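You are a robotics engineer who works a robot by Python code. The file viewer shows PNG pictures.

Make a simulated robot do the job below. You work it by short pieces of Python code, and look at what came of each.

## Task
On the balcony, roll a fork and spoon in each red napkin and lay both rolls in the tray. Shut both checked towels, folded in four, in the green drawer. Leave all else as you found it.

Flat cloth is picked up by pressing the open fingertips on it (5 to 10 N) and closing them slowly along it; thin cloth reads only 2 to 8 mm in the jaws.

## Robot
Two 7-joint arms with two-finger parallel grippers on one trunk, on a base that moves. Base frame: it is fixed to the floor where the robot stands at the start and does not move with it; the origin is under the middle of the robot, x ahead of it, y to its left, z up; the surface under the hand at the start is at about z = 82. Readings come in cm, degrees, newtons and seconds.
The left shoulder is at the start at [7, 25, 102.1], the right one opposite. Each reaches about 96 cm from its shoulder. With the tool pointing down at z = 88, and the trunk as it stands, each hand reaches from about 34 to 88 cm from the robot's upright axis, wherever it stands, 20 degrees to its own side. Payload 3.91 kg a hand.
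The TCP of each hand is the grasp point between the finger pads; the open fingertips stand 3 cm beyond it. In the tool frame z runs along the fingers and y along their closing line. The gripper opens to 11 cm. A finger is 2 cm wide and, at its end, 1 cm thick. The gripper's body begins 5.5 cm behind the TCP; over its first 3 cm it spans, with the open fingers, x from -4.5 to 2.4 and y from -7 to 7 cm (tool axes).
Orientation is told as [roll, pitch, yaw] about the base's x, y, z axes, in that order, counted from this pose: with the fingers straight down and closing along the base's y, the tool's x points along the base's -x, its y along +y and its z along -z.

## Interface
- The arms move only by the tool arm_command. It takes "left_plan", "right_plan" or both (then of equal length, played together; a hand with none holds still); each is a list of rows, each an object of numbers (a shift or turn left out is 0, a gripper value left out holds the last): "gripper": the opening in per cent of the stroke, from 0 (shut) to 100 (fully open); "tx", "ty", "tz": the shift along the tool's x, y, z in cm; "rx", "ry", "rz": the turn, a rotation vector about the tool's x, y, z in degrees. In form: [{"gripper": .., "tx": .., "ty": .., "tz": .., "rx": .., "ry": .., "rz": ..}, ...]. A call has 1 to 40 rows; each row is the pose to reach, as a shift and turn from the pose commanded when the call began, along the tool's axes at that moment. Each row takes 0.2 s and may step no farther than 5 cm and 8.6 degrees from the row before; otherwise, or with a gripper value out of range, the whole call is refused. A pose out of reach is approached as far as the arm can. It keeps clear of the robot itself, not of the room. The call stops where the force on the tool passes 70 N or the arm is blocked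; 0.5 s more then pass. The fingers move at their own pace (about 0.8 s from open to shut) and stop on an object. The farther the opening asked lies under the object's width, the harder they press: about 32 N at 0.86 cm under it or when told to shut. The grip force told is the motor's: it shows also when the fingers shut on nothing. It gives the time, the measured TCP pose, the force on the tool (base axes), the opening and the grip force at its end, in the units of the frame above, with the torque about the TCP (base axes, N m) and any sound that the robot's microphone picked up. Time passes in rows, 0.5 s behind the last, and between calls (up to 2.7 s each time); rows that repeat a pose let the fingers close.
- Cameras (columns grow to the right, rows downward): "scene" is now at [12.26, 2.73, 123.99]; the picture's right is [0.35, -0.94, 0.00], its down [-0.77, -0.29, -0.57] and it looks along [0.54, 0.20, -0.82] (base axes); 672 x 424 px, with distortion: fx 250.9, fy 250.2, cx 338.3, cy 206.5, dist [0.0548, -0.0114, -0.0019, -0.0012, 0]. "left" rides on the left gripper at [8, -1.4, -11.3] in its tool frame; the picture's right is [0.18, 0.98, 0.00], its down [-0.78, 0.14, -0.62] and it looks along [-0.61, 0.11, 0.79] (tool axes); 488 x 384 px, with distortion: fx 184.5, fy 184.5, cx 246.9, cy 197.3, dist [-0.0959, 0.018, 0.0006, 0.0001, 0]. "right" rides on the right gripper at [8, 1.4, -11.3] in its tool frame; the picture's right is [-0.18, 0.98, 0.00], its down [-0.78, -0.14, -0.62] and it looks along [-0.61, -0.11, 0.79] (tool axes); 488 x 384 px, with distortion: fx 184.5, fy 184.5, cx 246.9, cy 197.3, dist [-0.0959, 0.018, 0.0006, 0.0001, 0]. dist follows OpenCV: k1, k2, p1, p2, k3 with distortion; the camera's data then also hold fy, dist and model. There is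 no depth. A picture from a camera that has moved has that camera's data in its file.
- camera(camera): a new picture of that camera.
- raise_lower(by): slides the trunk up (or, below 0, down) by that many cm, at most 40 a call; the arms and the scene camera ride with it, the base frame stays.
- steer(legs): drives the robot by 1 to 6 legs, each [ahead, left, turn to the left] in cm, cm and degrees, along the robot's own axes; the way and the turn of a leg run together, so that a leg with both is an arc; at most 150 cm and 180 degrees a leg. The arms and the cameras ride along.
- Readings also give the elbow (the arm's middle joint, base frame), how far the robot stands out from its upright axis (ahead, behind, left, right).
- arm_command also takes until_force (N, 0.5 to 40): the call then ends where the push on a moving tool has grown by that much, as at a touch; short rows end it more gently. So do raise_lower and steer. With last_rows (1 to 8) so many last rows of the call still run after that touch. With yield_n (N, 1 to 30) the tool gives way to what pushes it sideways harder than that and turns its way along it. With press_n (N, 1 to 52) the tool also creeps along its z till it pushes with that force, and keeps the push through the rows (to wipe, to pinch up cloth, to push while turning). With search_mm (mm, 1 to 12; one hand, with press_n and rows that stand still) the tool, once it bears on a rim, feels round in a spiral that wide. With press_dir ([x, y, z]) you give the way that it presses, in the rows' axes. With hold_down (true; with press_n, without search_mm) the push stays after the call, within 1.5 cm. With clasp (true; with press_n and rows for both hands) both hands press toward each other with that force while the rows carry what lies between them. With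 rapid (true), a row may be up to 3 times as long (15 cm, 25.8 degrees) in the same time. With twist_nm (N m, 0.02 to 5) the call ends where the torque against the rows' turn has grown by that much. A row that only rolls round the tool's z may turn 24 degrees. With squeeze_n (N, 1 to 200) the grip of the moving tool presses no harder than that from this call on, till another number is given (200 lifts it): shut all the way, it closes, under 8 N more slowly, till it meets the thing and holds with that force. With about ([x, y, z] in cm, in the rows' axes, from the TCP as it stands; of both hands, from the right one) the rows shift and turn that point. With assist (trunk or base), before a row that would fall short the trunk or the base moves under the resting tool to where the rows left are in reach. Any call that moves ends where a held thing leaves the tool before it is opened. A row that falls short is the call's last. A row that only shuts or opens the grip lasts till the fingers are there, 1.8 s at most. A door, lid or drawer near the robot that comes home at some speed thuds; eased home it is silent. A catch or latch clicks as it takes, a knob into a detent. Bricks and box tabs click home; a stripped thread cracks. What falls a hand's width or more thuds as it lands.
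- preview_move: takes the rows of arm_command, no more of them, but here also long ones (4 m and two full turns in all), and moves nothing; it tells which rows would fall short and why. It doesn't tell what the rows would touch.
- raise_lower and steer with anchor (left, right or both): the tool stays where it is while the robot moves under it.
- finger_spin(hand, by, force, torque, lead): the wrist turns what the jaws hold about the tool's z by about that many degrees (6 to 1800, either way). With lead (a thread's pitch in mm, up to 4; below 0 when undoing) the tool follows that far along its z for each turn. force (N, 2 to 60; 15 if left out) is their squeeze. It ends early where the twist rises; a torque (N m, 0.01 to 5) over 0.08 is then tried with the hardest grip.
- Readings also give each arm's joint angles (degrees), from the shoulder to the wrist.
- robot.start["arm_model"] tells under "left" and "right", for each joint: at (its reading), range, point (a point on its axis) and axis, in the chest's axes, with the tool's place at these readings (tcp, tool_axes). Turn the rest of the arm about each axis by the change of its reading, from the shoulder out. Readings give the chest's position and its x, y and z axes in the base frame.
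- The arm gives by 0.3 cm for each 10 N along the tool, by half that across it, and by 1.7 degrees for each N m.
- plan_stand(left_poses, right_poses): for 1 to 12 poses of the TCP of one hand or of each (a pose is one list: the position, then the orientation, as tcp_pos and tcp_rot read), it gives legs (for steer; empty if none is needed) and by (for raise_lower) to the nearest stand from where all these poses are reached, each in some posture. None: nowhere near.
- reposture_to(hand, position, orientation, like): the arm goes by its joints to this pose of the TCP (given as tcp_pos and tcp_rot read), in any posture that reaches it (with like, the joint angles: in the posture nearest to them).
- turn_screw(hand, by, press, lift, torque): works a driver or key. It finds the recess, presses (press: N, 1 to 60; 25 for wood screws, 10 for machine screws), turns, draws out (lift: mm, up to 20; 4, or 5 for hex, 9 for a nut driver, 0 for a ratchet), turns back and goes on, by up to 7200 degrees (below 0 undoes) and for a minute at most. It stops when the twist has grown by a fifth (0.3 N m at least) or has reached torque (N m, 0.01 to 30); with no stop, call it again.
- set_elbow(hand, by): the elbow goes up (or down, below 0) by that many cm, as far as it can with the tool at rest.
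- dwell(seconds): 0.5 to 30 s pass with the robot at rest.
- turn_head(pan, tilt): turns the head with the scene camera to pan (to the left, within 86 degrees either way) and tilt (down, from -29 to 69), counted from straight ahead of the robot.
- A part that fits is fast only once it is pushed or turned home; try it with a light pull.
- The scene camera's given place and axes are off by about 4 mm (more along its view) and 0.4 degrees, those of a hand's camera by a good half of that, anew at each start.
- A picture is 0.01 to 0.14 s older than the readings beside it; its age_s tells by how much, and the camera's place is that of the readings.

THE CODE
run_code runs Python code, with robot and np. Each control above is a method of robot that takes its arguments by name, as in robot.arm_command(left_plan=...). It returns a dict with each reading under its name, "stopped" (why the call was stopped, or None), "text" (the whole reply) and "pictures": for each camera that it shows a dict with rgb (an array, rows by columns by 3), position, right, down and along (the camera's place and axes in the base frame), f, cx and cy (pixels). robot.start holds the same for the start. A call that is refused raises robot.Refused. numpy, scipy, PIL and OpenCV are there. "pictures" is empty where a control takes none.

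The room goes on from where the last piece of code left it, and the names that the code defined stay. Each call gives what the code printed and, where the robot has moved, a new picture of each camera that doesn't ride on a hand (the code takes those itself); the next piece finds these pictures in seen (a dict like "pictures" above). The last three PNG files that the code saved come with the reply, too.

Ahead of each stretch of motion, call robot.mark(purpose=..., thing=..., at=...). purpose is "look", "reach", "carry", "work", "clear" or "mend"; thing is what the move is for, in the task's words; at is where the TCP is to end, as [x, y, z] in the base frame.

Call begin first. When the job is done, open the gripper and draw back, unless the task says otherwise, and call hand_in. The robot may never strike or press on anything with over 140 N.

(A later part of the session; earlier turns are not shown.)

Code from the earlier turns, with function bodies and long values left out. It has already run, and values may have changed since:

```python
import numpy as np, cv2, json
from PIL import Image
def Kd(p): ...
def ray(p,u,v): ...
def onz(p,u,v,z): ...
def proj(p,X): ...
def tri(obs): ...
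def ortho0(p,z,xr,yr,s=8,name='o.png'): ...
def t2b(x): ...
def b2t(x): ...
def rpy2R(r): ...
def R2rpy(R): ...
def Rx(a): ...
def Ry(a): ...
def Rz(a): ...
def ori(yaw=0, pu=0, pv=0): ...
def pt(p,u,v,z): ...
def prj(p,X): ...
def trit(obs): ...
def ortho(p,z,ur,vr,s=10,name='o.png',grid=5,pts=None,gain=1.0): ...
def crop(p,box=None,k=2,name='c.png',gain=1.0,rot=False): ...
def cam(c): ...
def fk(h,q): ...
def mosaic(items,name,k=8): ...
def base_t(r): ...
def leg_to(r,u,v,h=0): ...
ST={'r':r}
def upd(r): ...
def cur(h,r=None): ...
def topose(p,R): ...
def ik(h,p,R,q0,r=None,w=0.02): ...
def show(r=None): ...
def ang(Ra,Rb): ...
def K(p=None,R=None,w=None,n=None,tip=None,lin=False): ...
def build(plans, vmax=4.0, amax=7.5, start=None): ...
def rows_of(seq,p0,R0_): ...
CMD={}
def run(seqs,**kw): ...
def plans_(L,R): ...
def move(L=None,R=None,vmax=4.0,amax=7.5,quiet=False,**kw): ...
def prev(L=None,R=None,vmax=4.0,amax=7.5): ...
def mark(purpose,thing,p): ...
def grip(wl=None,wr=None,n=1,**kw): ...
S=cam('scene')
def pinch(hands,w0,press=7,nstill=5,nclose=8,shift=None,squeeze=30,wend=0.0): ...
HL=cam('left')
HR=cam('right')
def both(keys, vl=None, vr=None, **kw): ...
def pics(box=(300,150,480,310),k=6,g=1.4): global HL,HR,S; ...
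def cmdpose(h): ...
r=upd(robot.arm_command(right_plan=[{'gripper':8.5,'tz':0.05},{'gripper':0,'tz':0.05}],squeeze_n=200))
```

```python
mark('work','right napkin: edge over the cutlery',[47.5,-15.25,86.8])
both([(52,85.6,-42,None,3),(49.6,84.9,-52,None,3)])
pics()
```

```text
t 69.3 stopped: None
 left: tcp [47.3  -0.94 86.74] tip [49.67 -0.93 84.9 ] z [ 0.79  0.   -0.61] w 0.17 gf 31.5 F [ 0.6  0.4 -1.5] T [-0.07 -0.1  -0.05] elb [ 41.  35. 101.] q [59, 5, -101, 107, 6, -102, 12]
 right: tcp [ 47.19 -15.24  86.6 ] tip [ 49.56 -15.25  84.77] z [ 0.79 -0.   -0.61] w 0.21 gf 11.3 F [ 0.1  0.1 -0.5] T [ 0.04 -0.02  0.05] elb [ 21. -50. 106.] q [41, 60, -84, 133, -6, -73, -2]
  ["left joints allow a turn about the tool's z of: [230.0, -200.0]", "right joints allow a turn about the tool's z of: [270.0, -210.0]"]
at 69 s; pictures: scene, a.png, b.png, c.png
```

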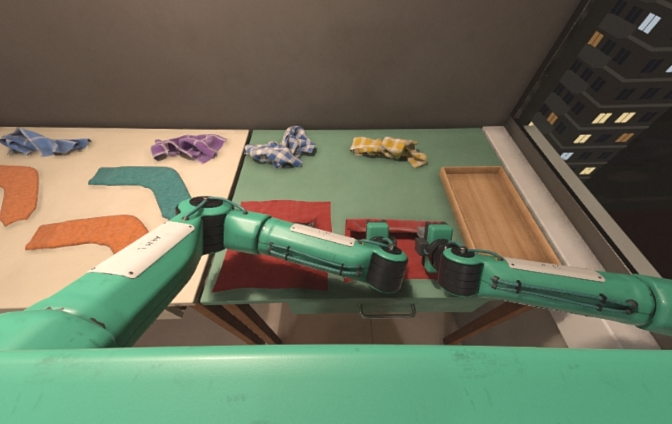

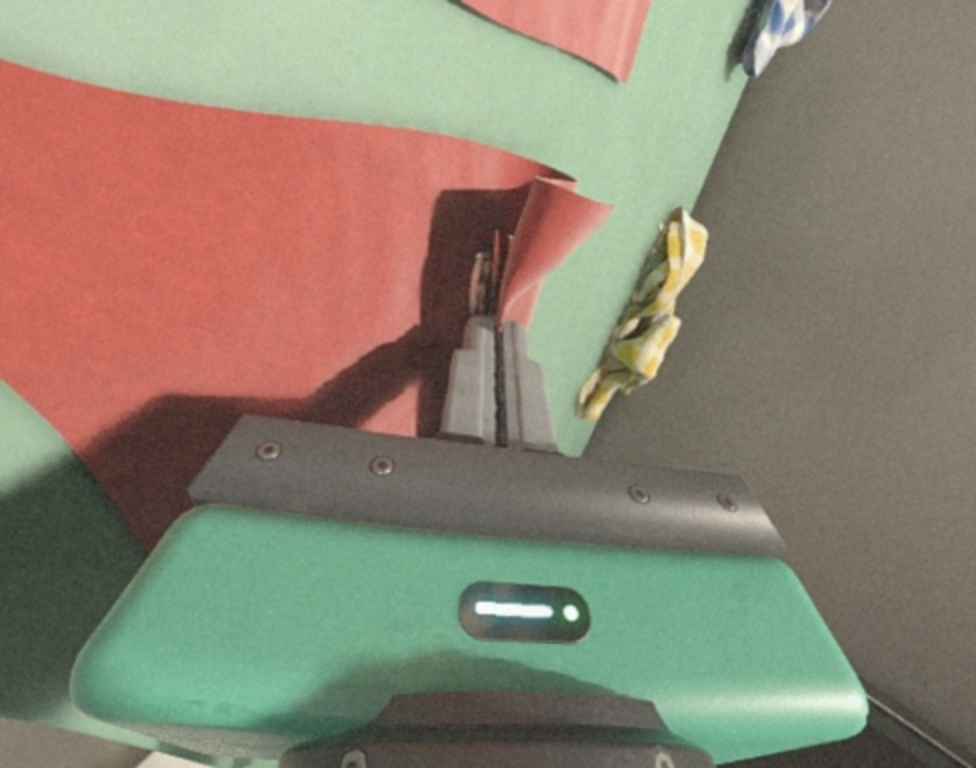

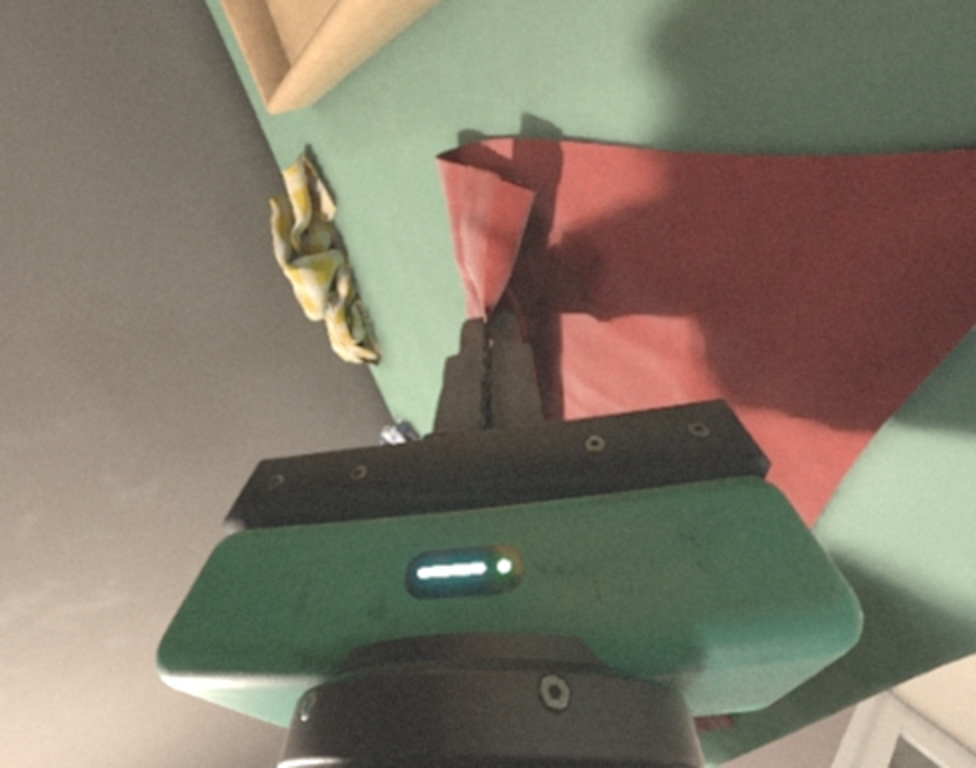

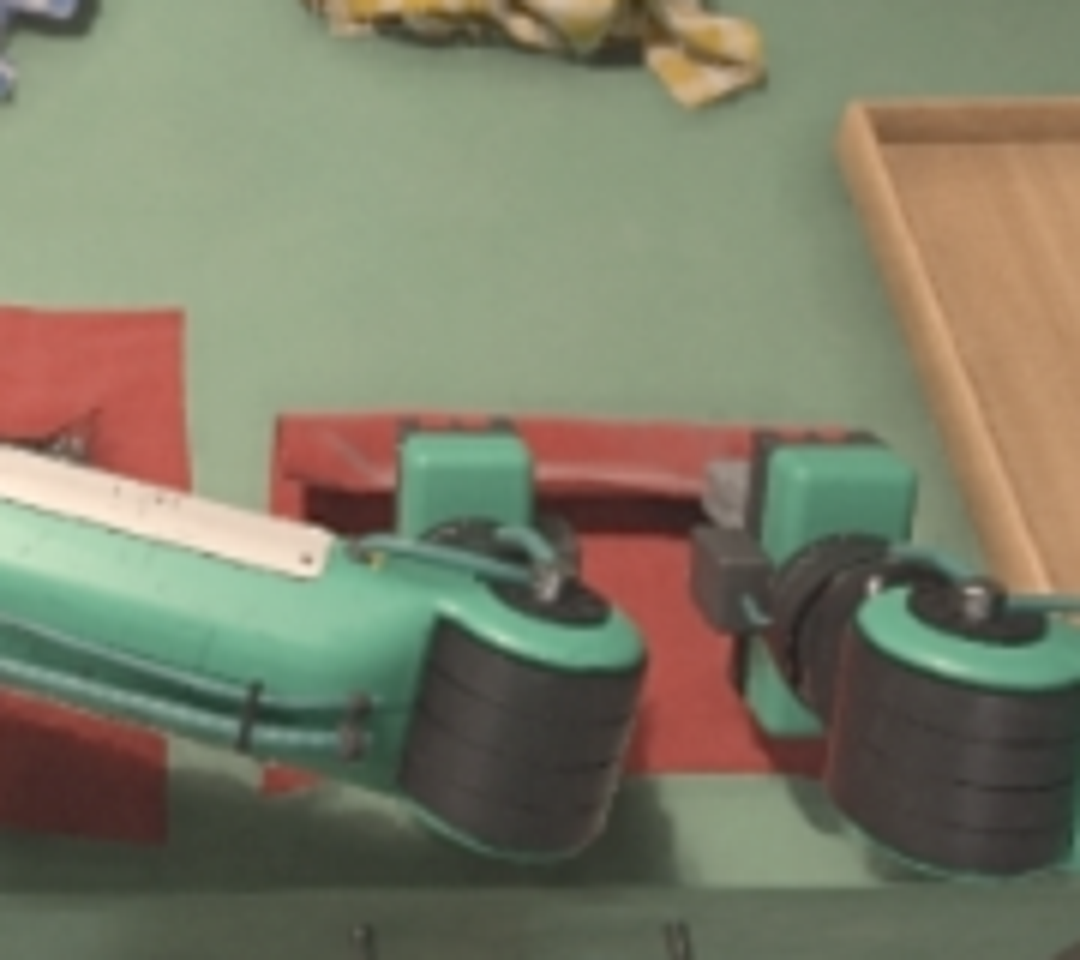

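```python
print('spoon handle end',pt(HL,483/2,255/2,82.3).round(1),'tine',pt(HL,498/2,232/2,83.4).round(1))
print('left corner on v=6.3:')
def onv(p,u,v,vv):
    o,r_=ray(p,u,v); o=b2t(o); r_=b2t(r_); return (o+r_*(vv-o[1])/r_[1]).round(1)
for uv in [(612,206),(540,178),(575,180),(500,150),(420,130)]: print(uv,onv(HL,uv[0]/2,uv[1]/2,6.2))
for uv in [(535,192),(497,175),(440,157),(470,145),(520,138)]: print(uv,onv(HR,uv[0]/2,uv[1]/2,-22.2))
mosaic([(HL,(200,60,330,190)),(HR,(190,50,320,180))],'a.png',6)
ortho(S,82,(30,66),(-28,12),24,name='b.png',grid=2)
```

```text
spoon handle end [51.5  1.9 82.3] tine [50.8  3.3 83.4]
left corner on v=6.3:
(612, 206) [45.1  6.2 89.9]
(540, 178) [46.   6.2 87.6]
(575, 180) [47.9  6.2 87.6]
(500, 150) [51.6  6.2 82.2]
(420, 130) [52.3  6.2 76.7]
(535, 192) [ 42.3 -22.2  88. ]
(497, 175) [ 45.2 -22.2  86.5]
(440, 157) [ 58.  -22.2  80.5]
(470, 145) [ 63.6 -22.2  74.6]
(520, 138) [ 57.5 -22.2  75. ]
at 69 s; pictures: a.png, b.png
```

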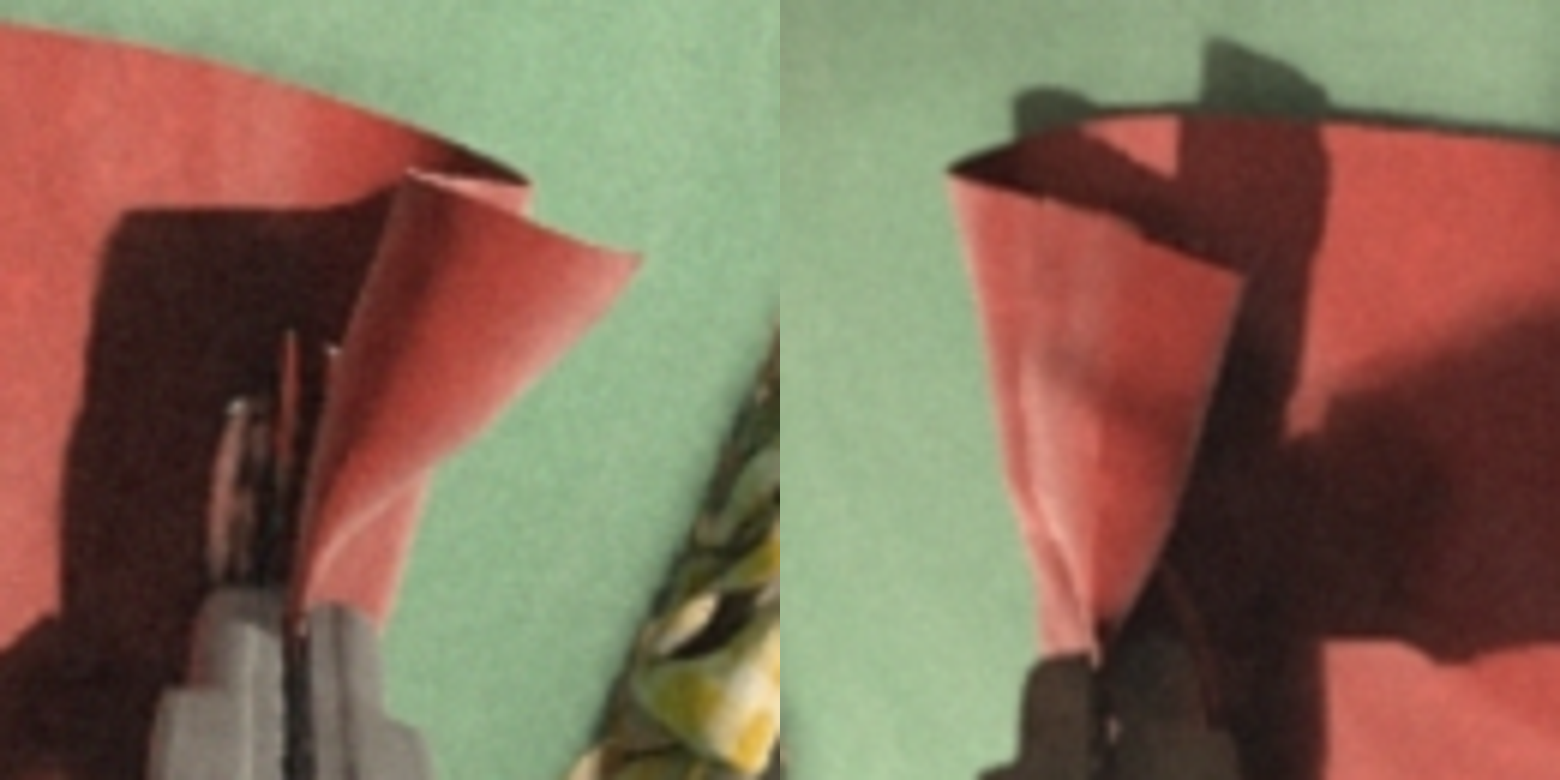

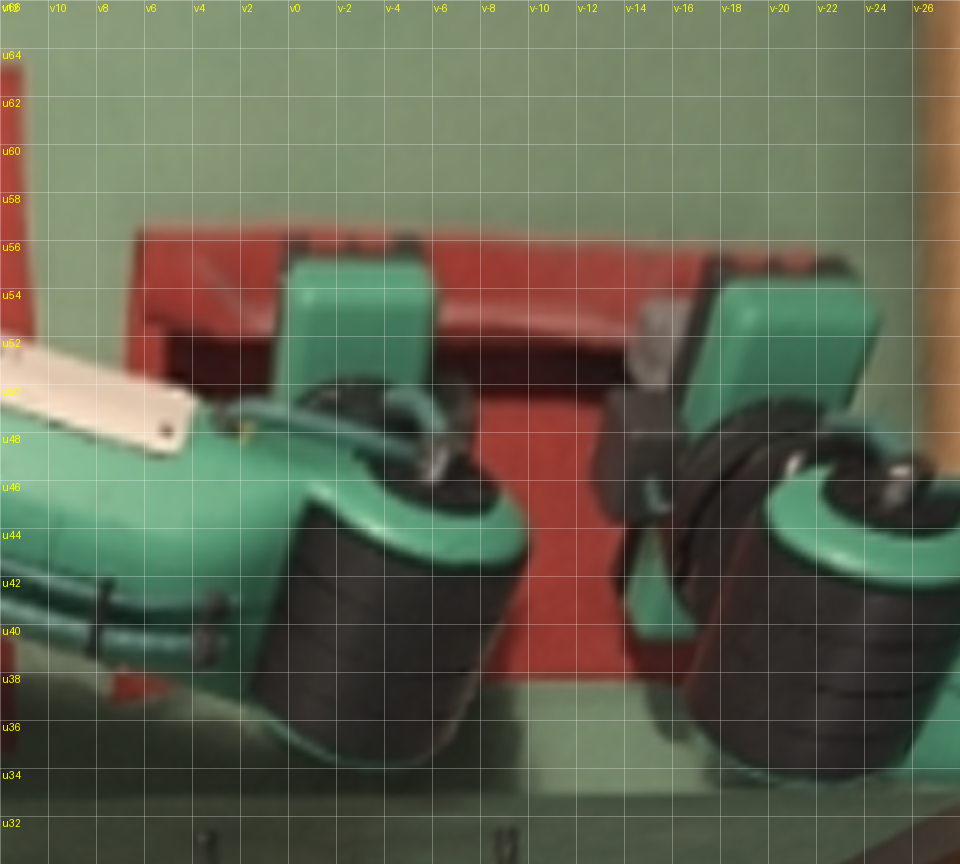

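```python
mark('work','right napkin: edge down in front of the cutlery',[45,-15.25,85.1])
both([(47.9,84.1,-50,None,2),(46.9,83.1,-48,None,2)])
mosaic([(cam('left'),(150,40,350,220)),(cam('right'),(150,40,350,220))],'d.png',4)
mark('clear','right napkin edge',[48,-15.25,91])
both([(46.6,83.5,-48,1.8,2),(46.5,83.6,-48,2.0,1),(44.8,85.2,-42,3,2),(46,88,-20,6,4),(50,88,5,7.5,4)])
pics()
```

```text
t 70.6 stopped: None
 left: tcp [44.69 -0.89 85.24] tip [46.92 -0.89 83.24] z [ 0.74  0.   -0.67] w 0.17 gf 31.9 F [ 0.5  0.1 -1.3] T [-0.08 -0.12 -0.06] elb [ 40.  35. 100.] q [56, 5, -101, 109, 8, -103, 12]
 right: tcp [ 44.69 -15.22  85.06] tip [ 46.92 -15.22  83.06] z [ 0.74 -0.   -0.67] w 0.21 gf 11.2 F [ 0.1  0.4 -0.2] T [ 0.03 -0.01  0.03] elb [ 21. -50. 106.] q [41, 60, -86, 134, -4, -74, -1]
  ["left joints allow a turn about the tool's z of: [230.0, -200.0]", "right joints allow a turn about the tool's z of: [270.0, -210.0]"]
t 73.7 stopped: None
 left: tcp [50.27 -0.91 91.01] tip [49.99 -0.93 88.02] z [-0.09 -0.01 -1.  ] w 7.49 gf 0.0 F [-0.2 -0.1  0.2] T [ 0.03 -0.03  0.  ] elb [ 43.  35. 104.] q [63, 4, -76, 89, 68, -101, -10]
 right: tcp [ 50.31 -15.25  90.91] tip [ 50.04 -15.24  87.92] z [-0.09  0.   -1.  ] w 7.53 gf 0.1 F [ 0.1 -0.   0.1] T [0.01 0.02 0.02] elb [ 31. -46. 110.] q [62, 50, -74, 112, 76, -94, -31]
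  ["left joints allow a turn about the tool's z of: [160.0, -190.0]", "right joints allow a turn about the tool's z of: [210.0, -140.0]"]
at 74 s; pictures: scene, a.png, b.png, c.png
```

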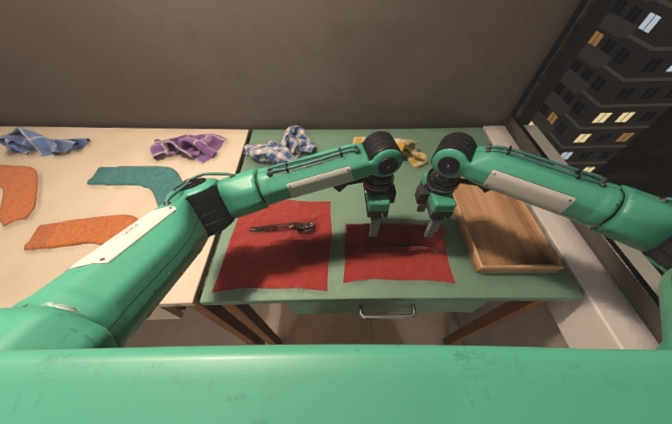

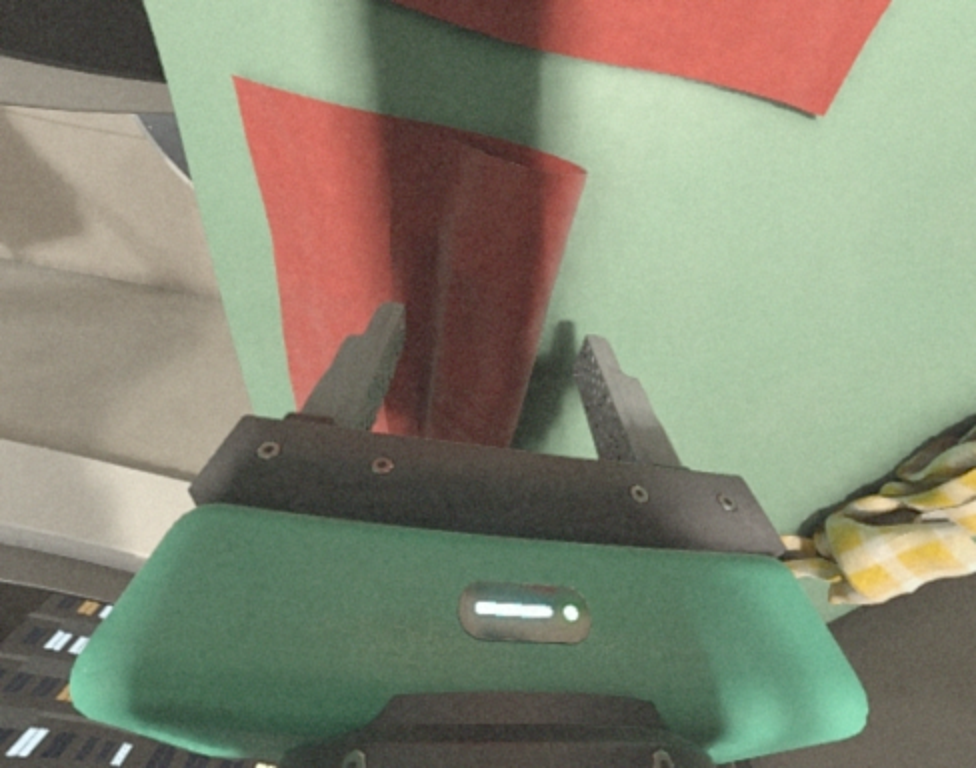

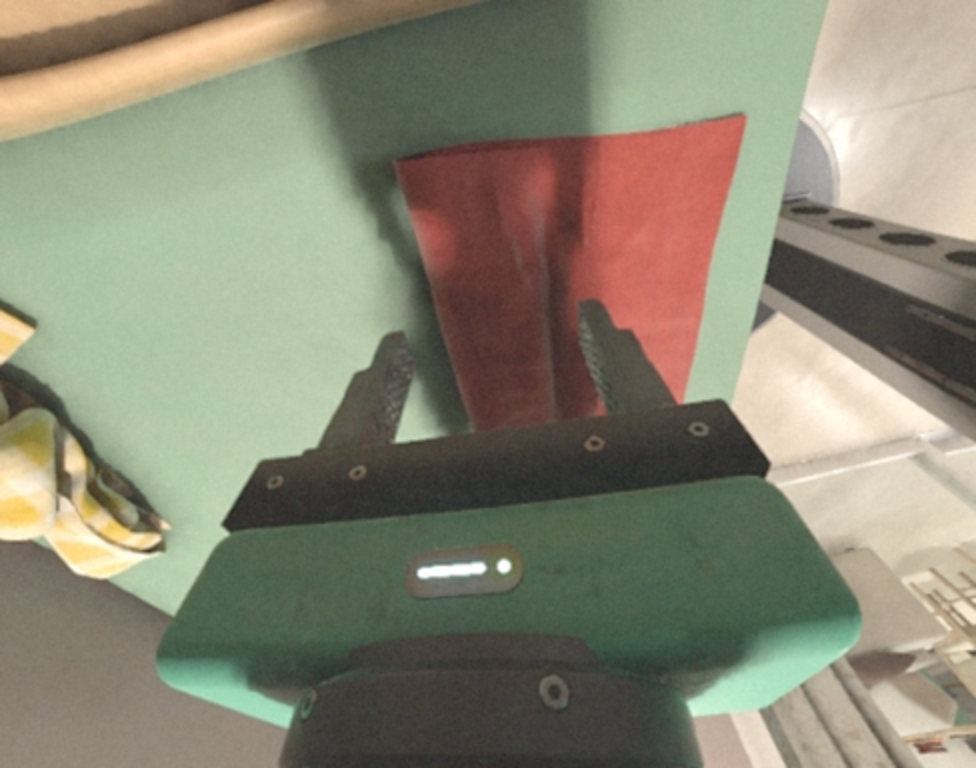

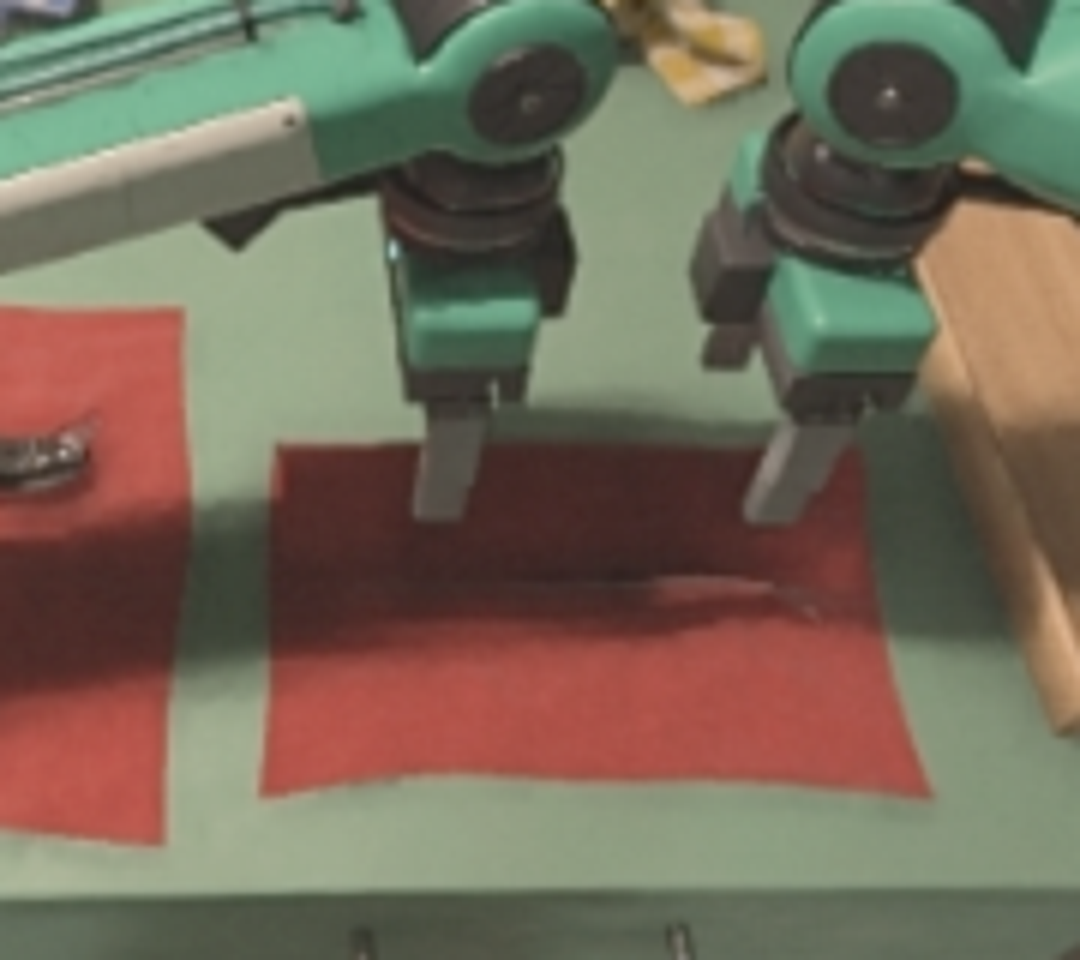

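```python
def redview(p,z,ur,vr,s,name,grid=2):
    q=dict(p); a=cv2.GaussianBlur(p['rgb'].astype(np.float32),(0,0),0.8)
    L=np.log(a.mean(2)+8); hp=L-cv2.GaussianBlur(L,(0,0),7)
    b=a/ (a.mean(2,keepdims=True)+8)*110*np.exp(hp*3.0)[...,None]
    q['rgb']=np.clip(b,0,255).astype(np.uint8); ortho(q,z,ur,vr,s,name=name,grid=grid)
def pair(f1,f2,name):
    a,b=Image.open(f1),Image.open(f2); o=Image.new('RGB',(a.width+b.width,max(a.height,b.height))); o.paste(a,(0,0)); o.paste(b,(a.width,0)); o.save(name)
def hands_ortho(vc,ur=(34,60),z=82.6,s=30):
    import os
    redview(HL,z,ur,(vc-4,vc+18),s,'/tmp/l.png'); redview(HR,z,ur,(vc-18,vc+4),s,'/tmp/r.png'); pair('/tmp/l.png','/tmp/r.png','a.png')
    ortho(HL,z,ur,(vc-4,vc+18),s,name='/tmp/l.png',grid=2,gain=1.4); ortho(HR,z,ur,(vc-18,vc+4),s,name='/tmp/r.png',grid=2,gain=1.4); pair('/tmp/l.png','/tmp/r.png','b.png')
hands_ortho(-8)
Image.open('d.png').save('c.png')
```

```text
at 74 s; pictures: r.png, b.png, c.png
```

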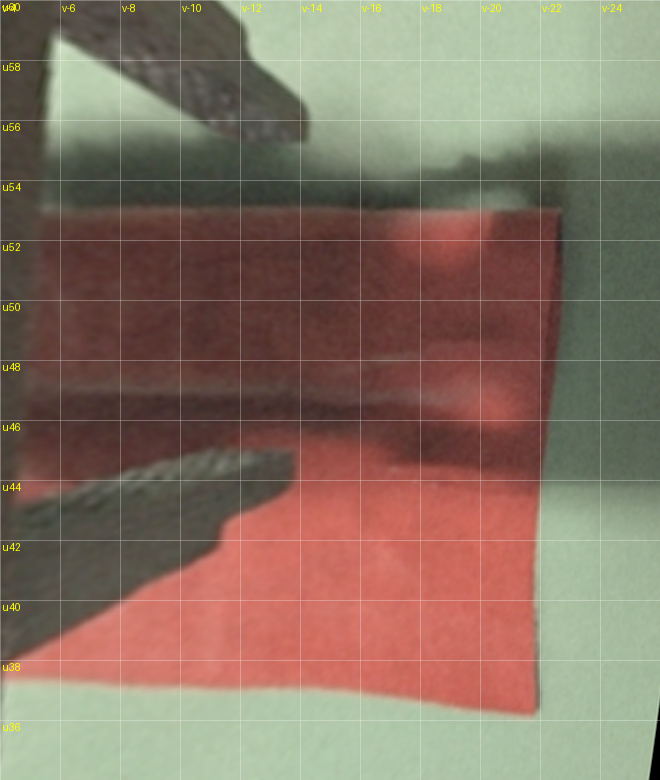

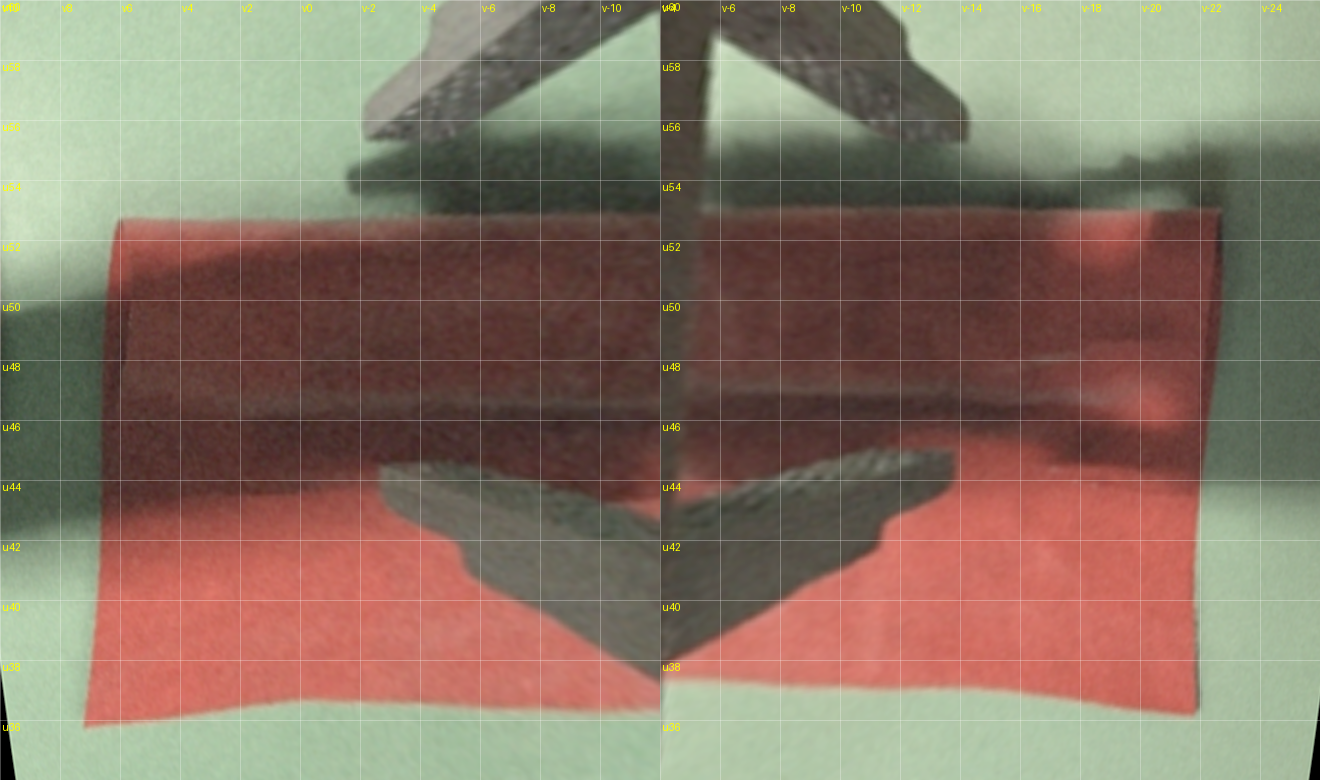

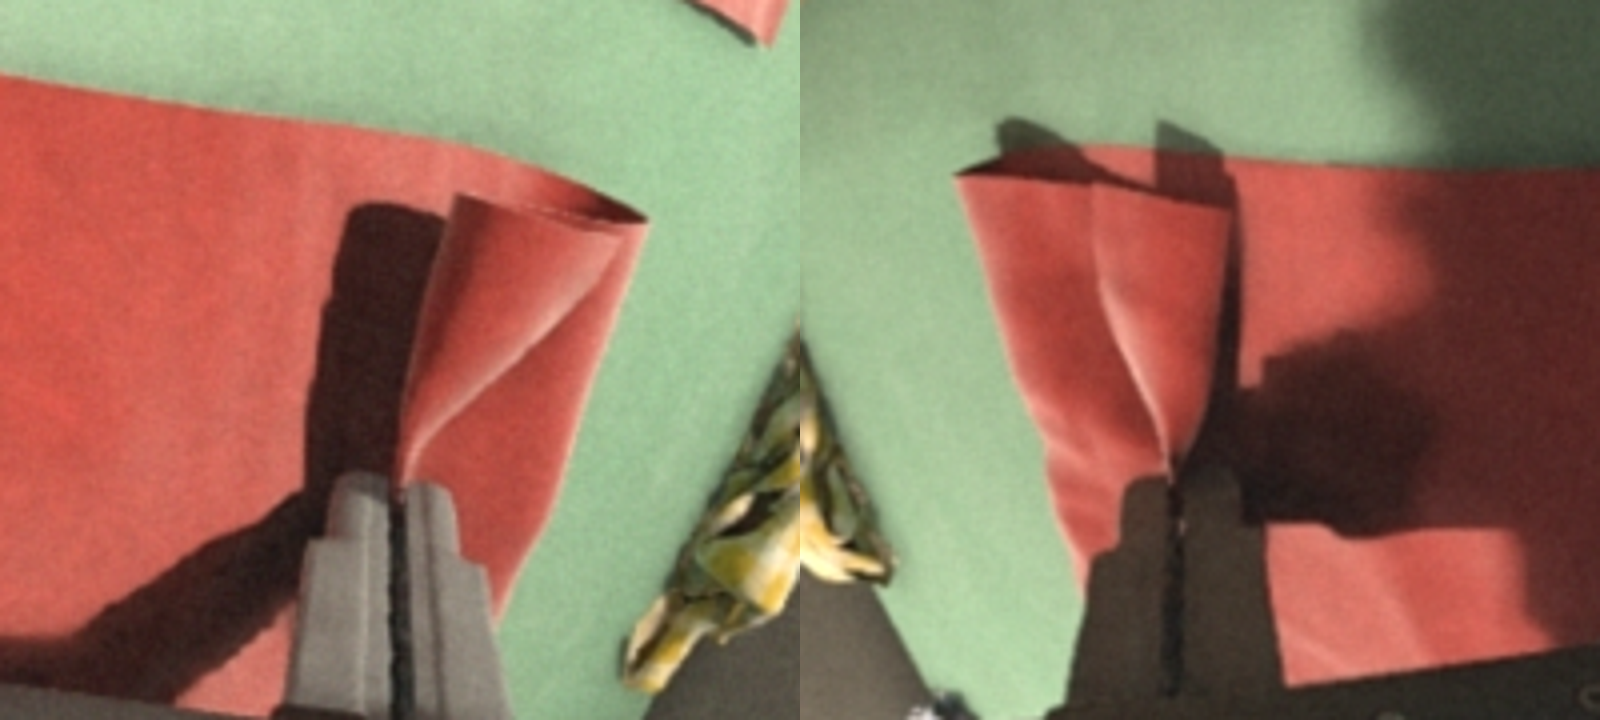

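View /workdir/runs/start0/a.png

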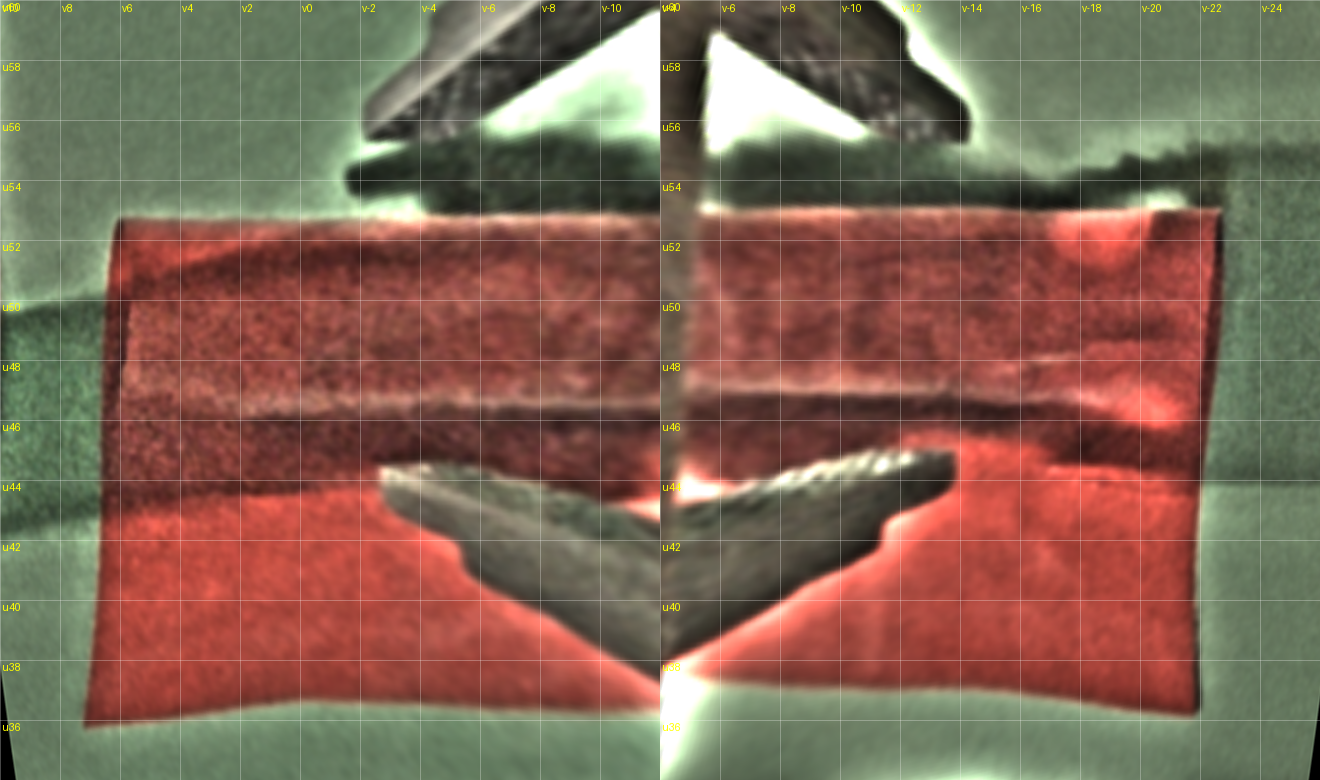

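```python
def pair2(a,b,name):
    o=Image.new('RGB',(a.shape[1]+b.shape[1],max(a.shape[0],b.shape[0]))); o.paste(Image.fromarray(a),(0,0)); o.paste(Image.fromarray(b),(a.shape[1],0)); o.save(name)
def enh(p,k=2.0):
    q=dict(p); a=cv2.GaussianBlur(p['rgb'].astype(np.float32),(0,0),0.6)
    L=np.log(a.mean(2)+8); bl=cv2.GaussianBlur(L,(0,0),9)
    b=a/(a.mean(2,keepdims=True)+8)*np.exp(4.75+0.35*(bl-4.6)+(L-bl)*k)[...,None]
    q['rgb']=np.clip(b,0,255).astype(np.uint8); return q
def hz(name='a.png',box=(140,30,360,230),k=3.5):
    global HL,HR
    HL=cam('left');HR=cam('right'); mosaic([(enh(HL,1.6),box),(enh(HR,1.6),box)],name,k)
def orth_arr(p,z,ur,vr,s,grid=2):
    _save=Image.Image.save; box={}
    Image.Image.save=lambda self,*a,**k: box.setdefault('im',self)
    try: ortho(p,z,ur,vr,s,name='x',grid=grid)
    finally: Image.Image.save=_save
    return np.array(box['im'])
def hands_ortho(vc,ur=(34,60),z=82.6,s=30,name='b.png'):
    pair2(orth_arr(enh(HL),z,ur,(vc-4,vc+18),s),orth_arr(enh(HR),z,ur,(vc-18,vc+4),s),name)
mark('reach','right napkin bundle',[50.4,-15.25,85.2])
both([((50.4,50.6),84.5,3,6.4,2),((50.4,50.6),82.25,3,6.4,3),((50.2,50.4),82.25,3,(4.8,5.2),3)])
hz('b.png')
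r=grip(0,0,squeeze_n=6)
hz('a.png')
```

```text
t 75.8 stopped: None
 left: tcp [50.38 -0.78 85.37] tip [50.21 -0.79 82.37] z [-0.05 -0.   -1.  ] w 4.79 gf 0.0 F [-0.1 -0.3 -0.1] T [ 0.04 -0.03  0.  ] elb [ 42.  35. 102.] q [60, 5, -79, 87, 62, -96, -12]
 right: tcp [ 50.57 -15.29  85.18] tip [ 50.4  -15.3   82.18] z [-0.06 -0.   -1.  ] w 5.21 gf 0.0 F [-0.1  0.4  0.2] T [-0.04 -0.01  0.01] elb [ 30. -45. 108.] q [59, 50, -78, 109, 70, -87, -32]
  ["left joints allow a turn about the tool's z of: [160.0, -200.0]", "right joints allow a turn about the tool's z of: [220.0, -140.0]"]
t 78.9 stopped: None
 left: tcp [50.3  -0.86 85.42] tip [50.15 -0.84 82.42] z [-0.05  0.01 -1.  ] w 1.5 gf 6.2 F [-0.4  0.8  2.3] T [ 0.04  0.04 -0.05] elb [ 42.  35. 102.] q [60, 5, -79, 87, 62, -96, -12]
 right: tcp [ 50.54 -15.23  85.42] tip [ 50.39 -15.23  82.42] z [-0.05 -0.   -1.  ] w 2.17 gf 5.1 F [-0.3 -0.1  5.2] T [-0.06  0.02 -0.04] elb [ 30. -45. 108.] q [59, 50, -78, 109, 70, -87, -32]
  ["left joints allow a turn about the tool's z of: [160.0, -200.0]", "right joints allow a turn about the tool's z of: [220.0, -140.0]"]
at 79 s; pictures: scene, b.png, a.png
```

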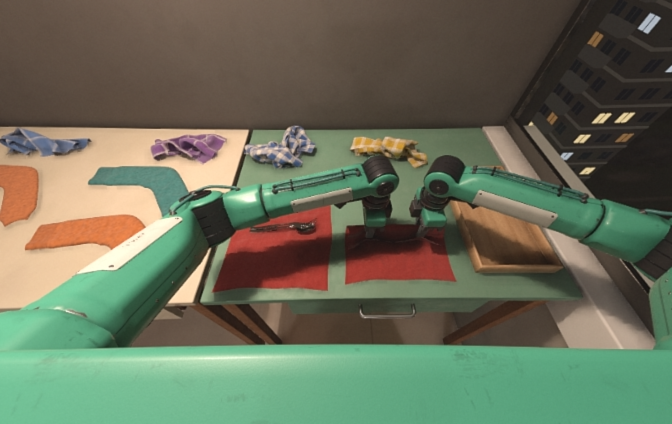

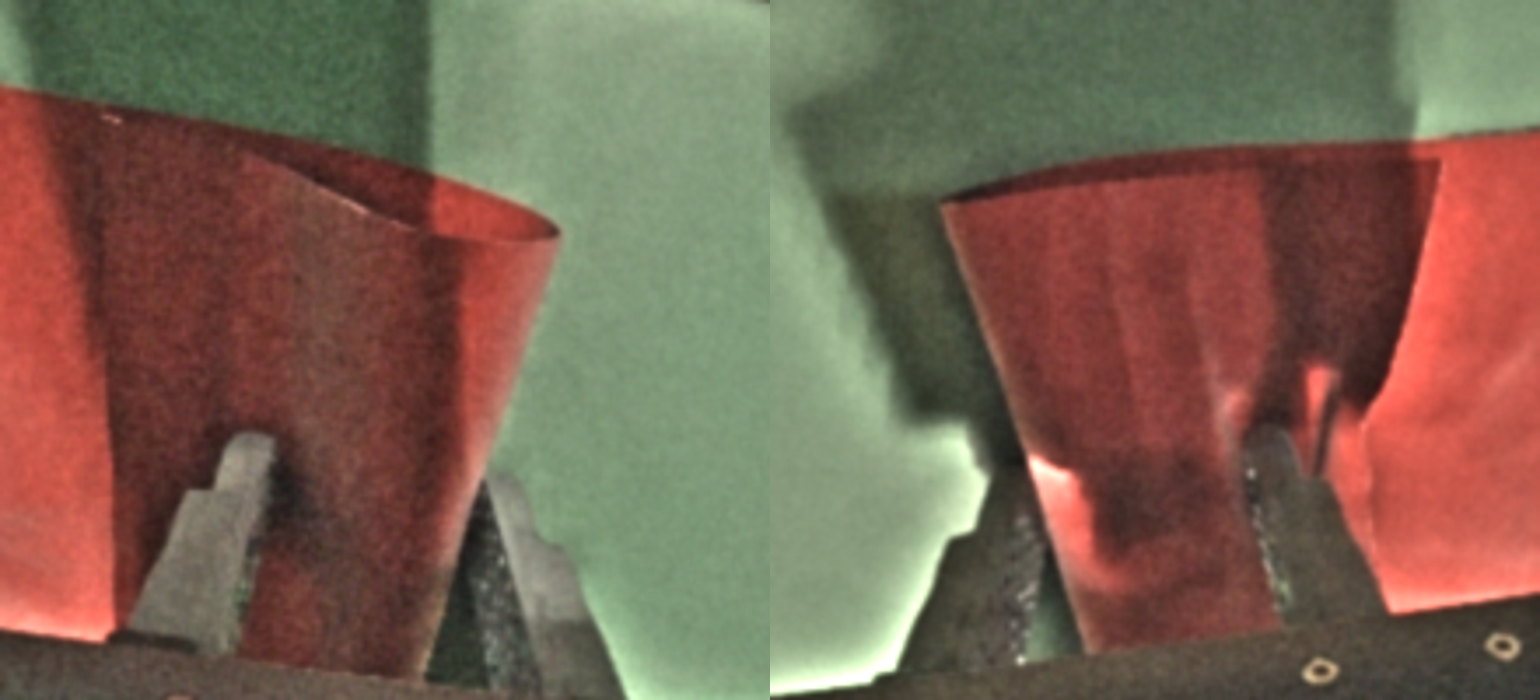

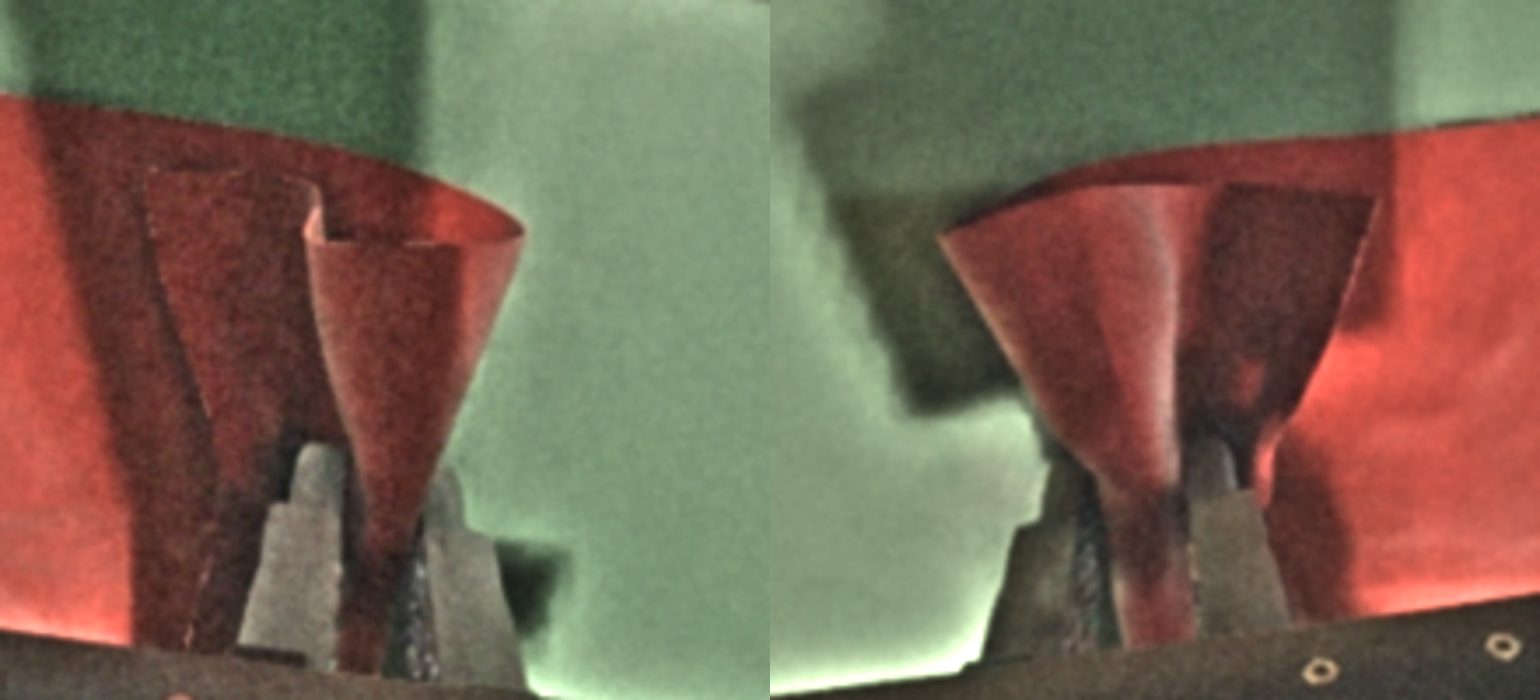

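```python
mark('work','right napkin: roll',[52,-15.25,86])
CMD.clear()
both([(50.8,83.3,-5,None,2),(52.5,84.1,-28,None,3),((54,54.2),(83.9,84.25),-55,None,4)])
hz('a.png'); crop(cam('scene'),(300,150,480,310),6,name='c.png',gain=1.3)
```

```text
t 81.5 stopped: None
 left: tcp [51.55 -0.87 85.79] tip [54.01 -0.88 84.07] z [ 0.82 -0.01 -0.57] w 0.63 gf 6.8 F [ 0.3  0.3 -0.5] T [-0.03 -0.19 -0.11] elb [ 42.  35. 103.] q [62, 5, -103, 102, 6, -95, 14]
 right: tcp [ 51.72 -15.26  85.87] tip [ 54.17 -15.26  84.14] z [ 0.82  0.   -0.58] w 0.21 gf 10.5 F [ 0.   0.  -0.1] T [0.01 0.01 0.03] elb [ 23. -49. 105.] q [42, 57, -82, 126, -6, -68, -2]
  ["left joints allow a turn about the tool's z of: [230.0, -210.0]", "right joints allow a turn about the tool's z of: [270.0, -210.0]"]
at 82 s; pictures: scene, a.png, c.png
```

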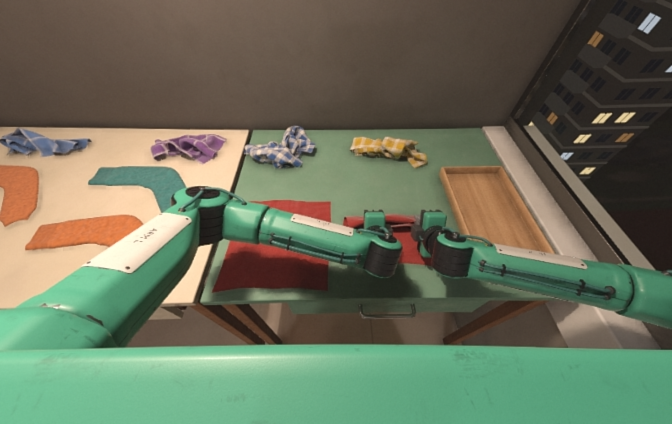

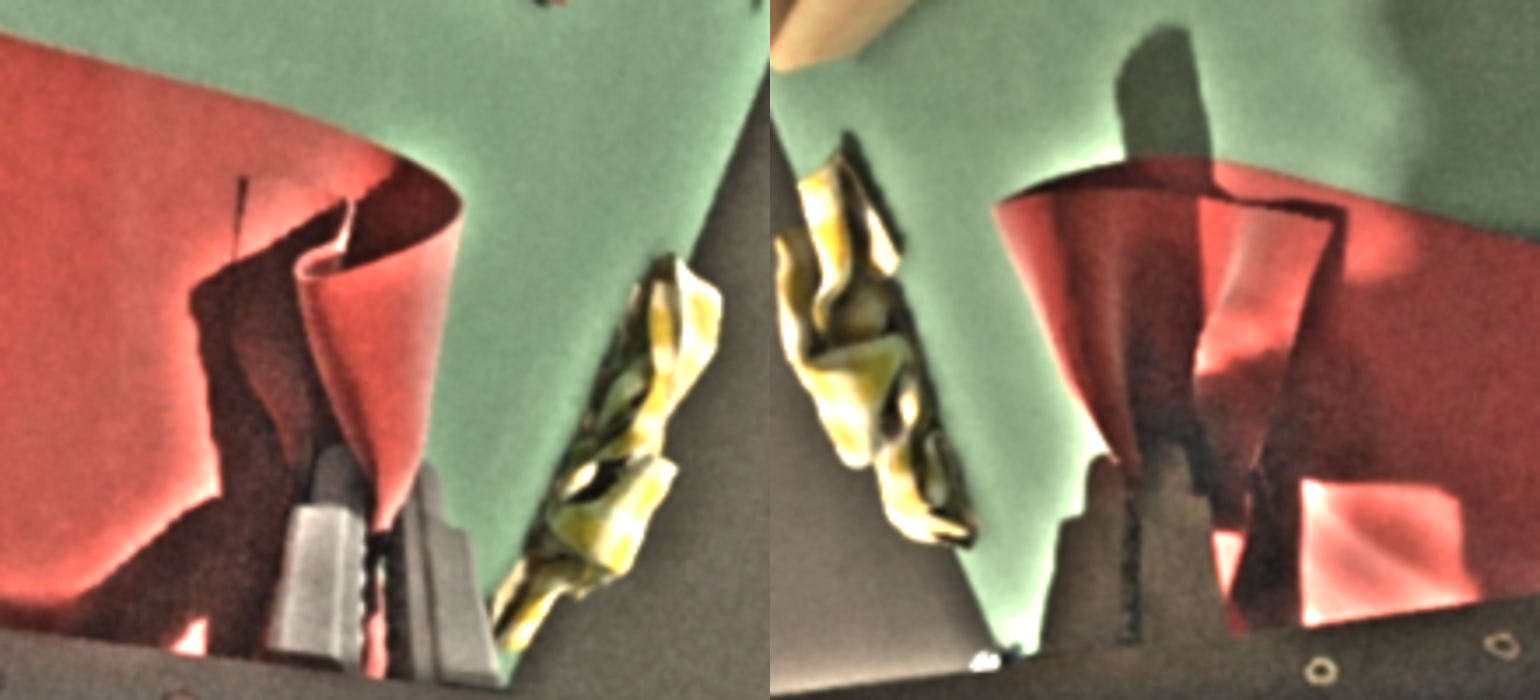

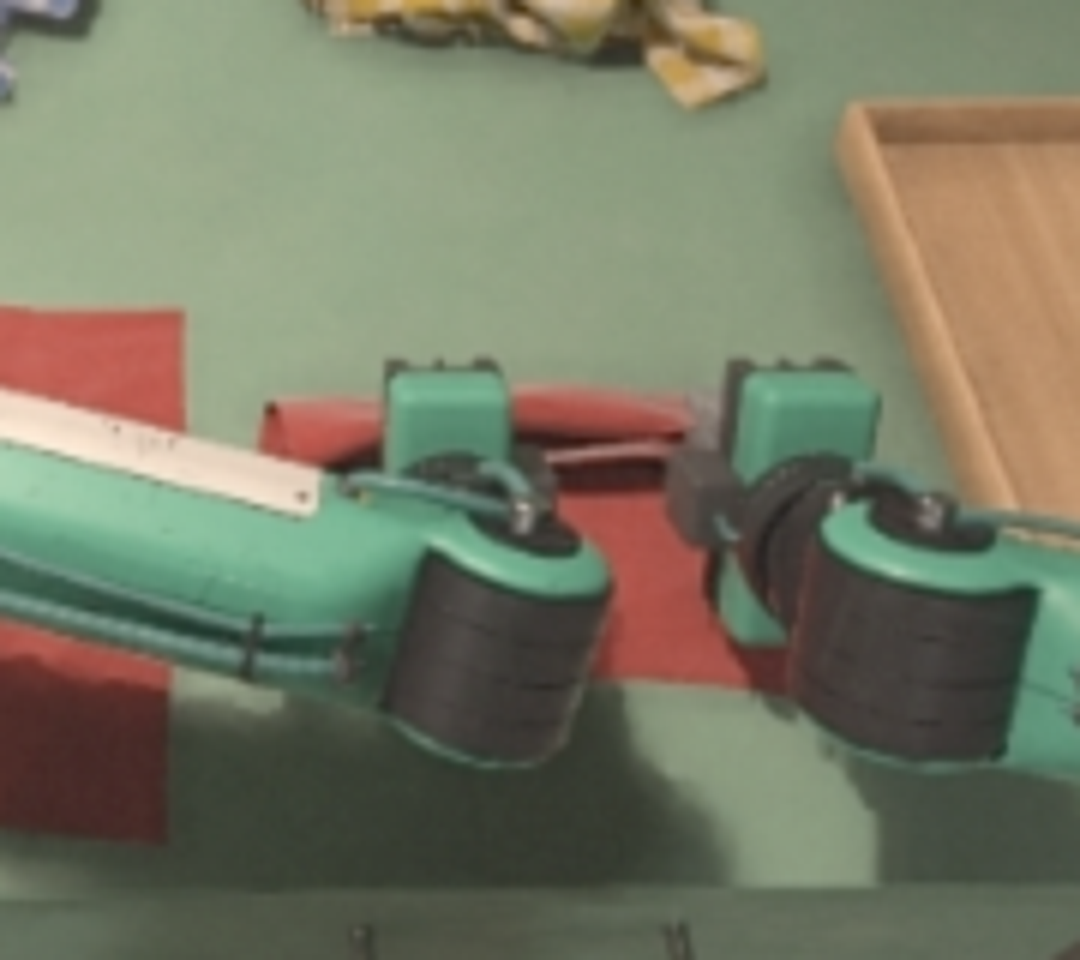

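```python
mark('work','right napkin: roll',[49,-15.25,85.5])
both([((53.3,51),(83.5,83.6),-55,None,3)],quiet=True)
mark('clear','right napkin bundle',[53,-15.25,91])
both([((53.3,50.6),(84.0,84.0),-55,2.2,2),((52.8,50),84.1,-55,2.3,1),((49.5,48),85,-48,3,3),(48.5,87.5,-25,5.5,4),(52,88.5,0,7,4)],squeeze_n=200)
hz('a.png'); hands_ortho(-8,(38,64)); crop(cam('scene'),(300,150,480,310),6,name='c.png',gain=1.3)
```

```text
t 86.6 stopped: None
 left: tcp [52.16 -0.86 91.34] tip [52.15 -0.88 88.34] z [-0.   -0.01 -1.  ] w 7.03 gf 0.1 F [-0.1 -0.1  0.1] T [ 0.01 -0.02  0.  ] elb [ 43.  35. 104.] q [62, 4, -74, 89, 62, -101, -12]
 right: tcp [ 52.08 -15.25  91.38] tip [ 52.09 -15.25  88.38] z [ 0.  0. -1.] w 7.03 gf 0.0 F [ 0.1  0.1 -0.1] T [-0.01  0.02  0.  ] elb [ 31. -46. 110.] q [62, 50, -73, 112, 72, -92, -31]
  ["left joints allow a turn about the tool's z of: [160.0, -190.0]", "right joints allow a turn about the tool's z of: [210.0, -140.0]"]
at 87 s; pictures: scene, a.png, b.png, c.png
```

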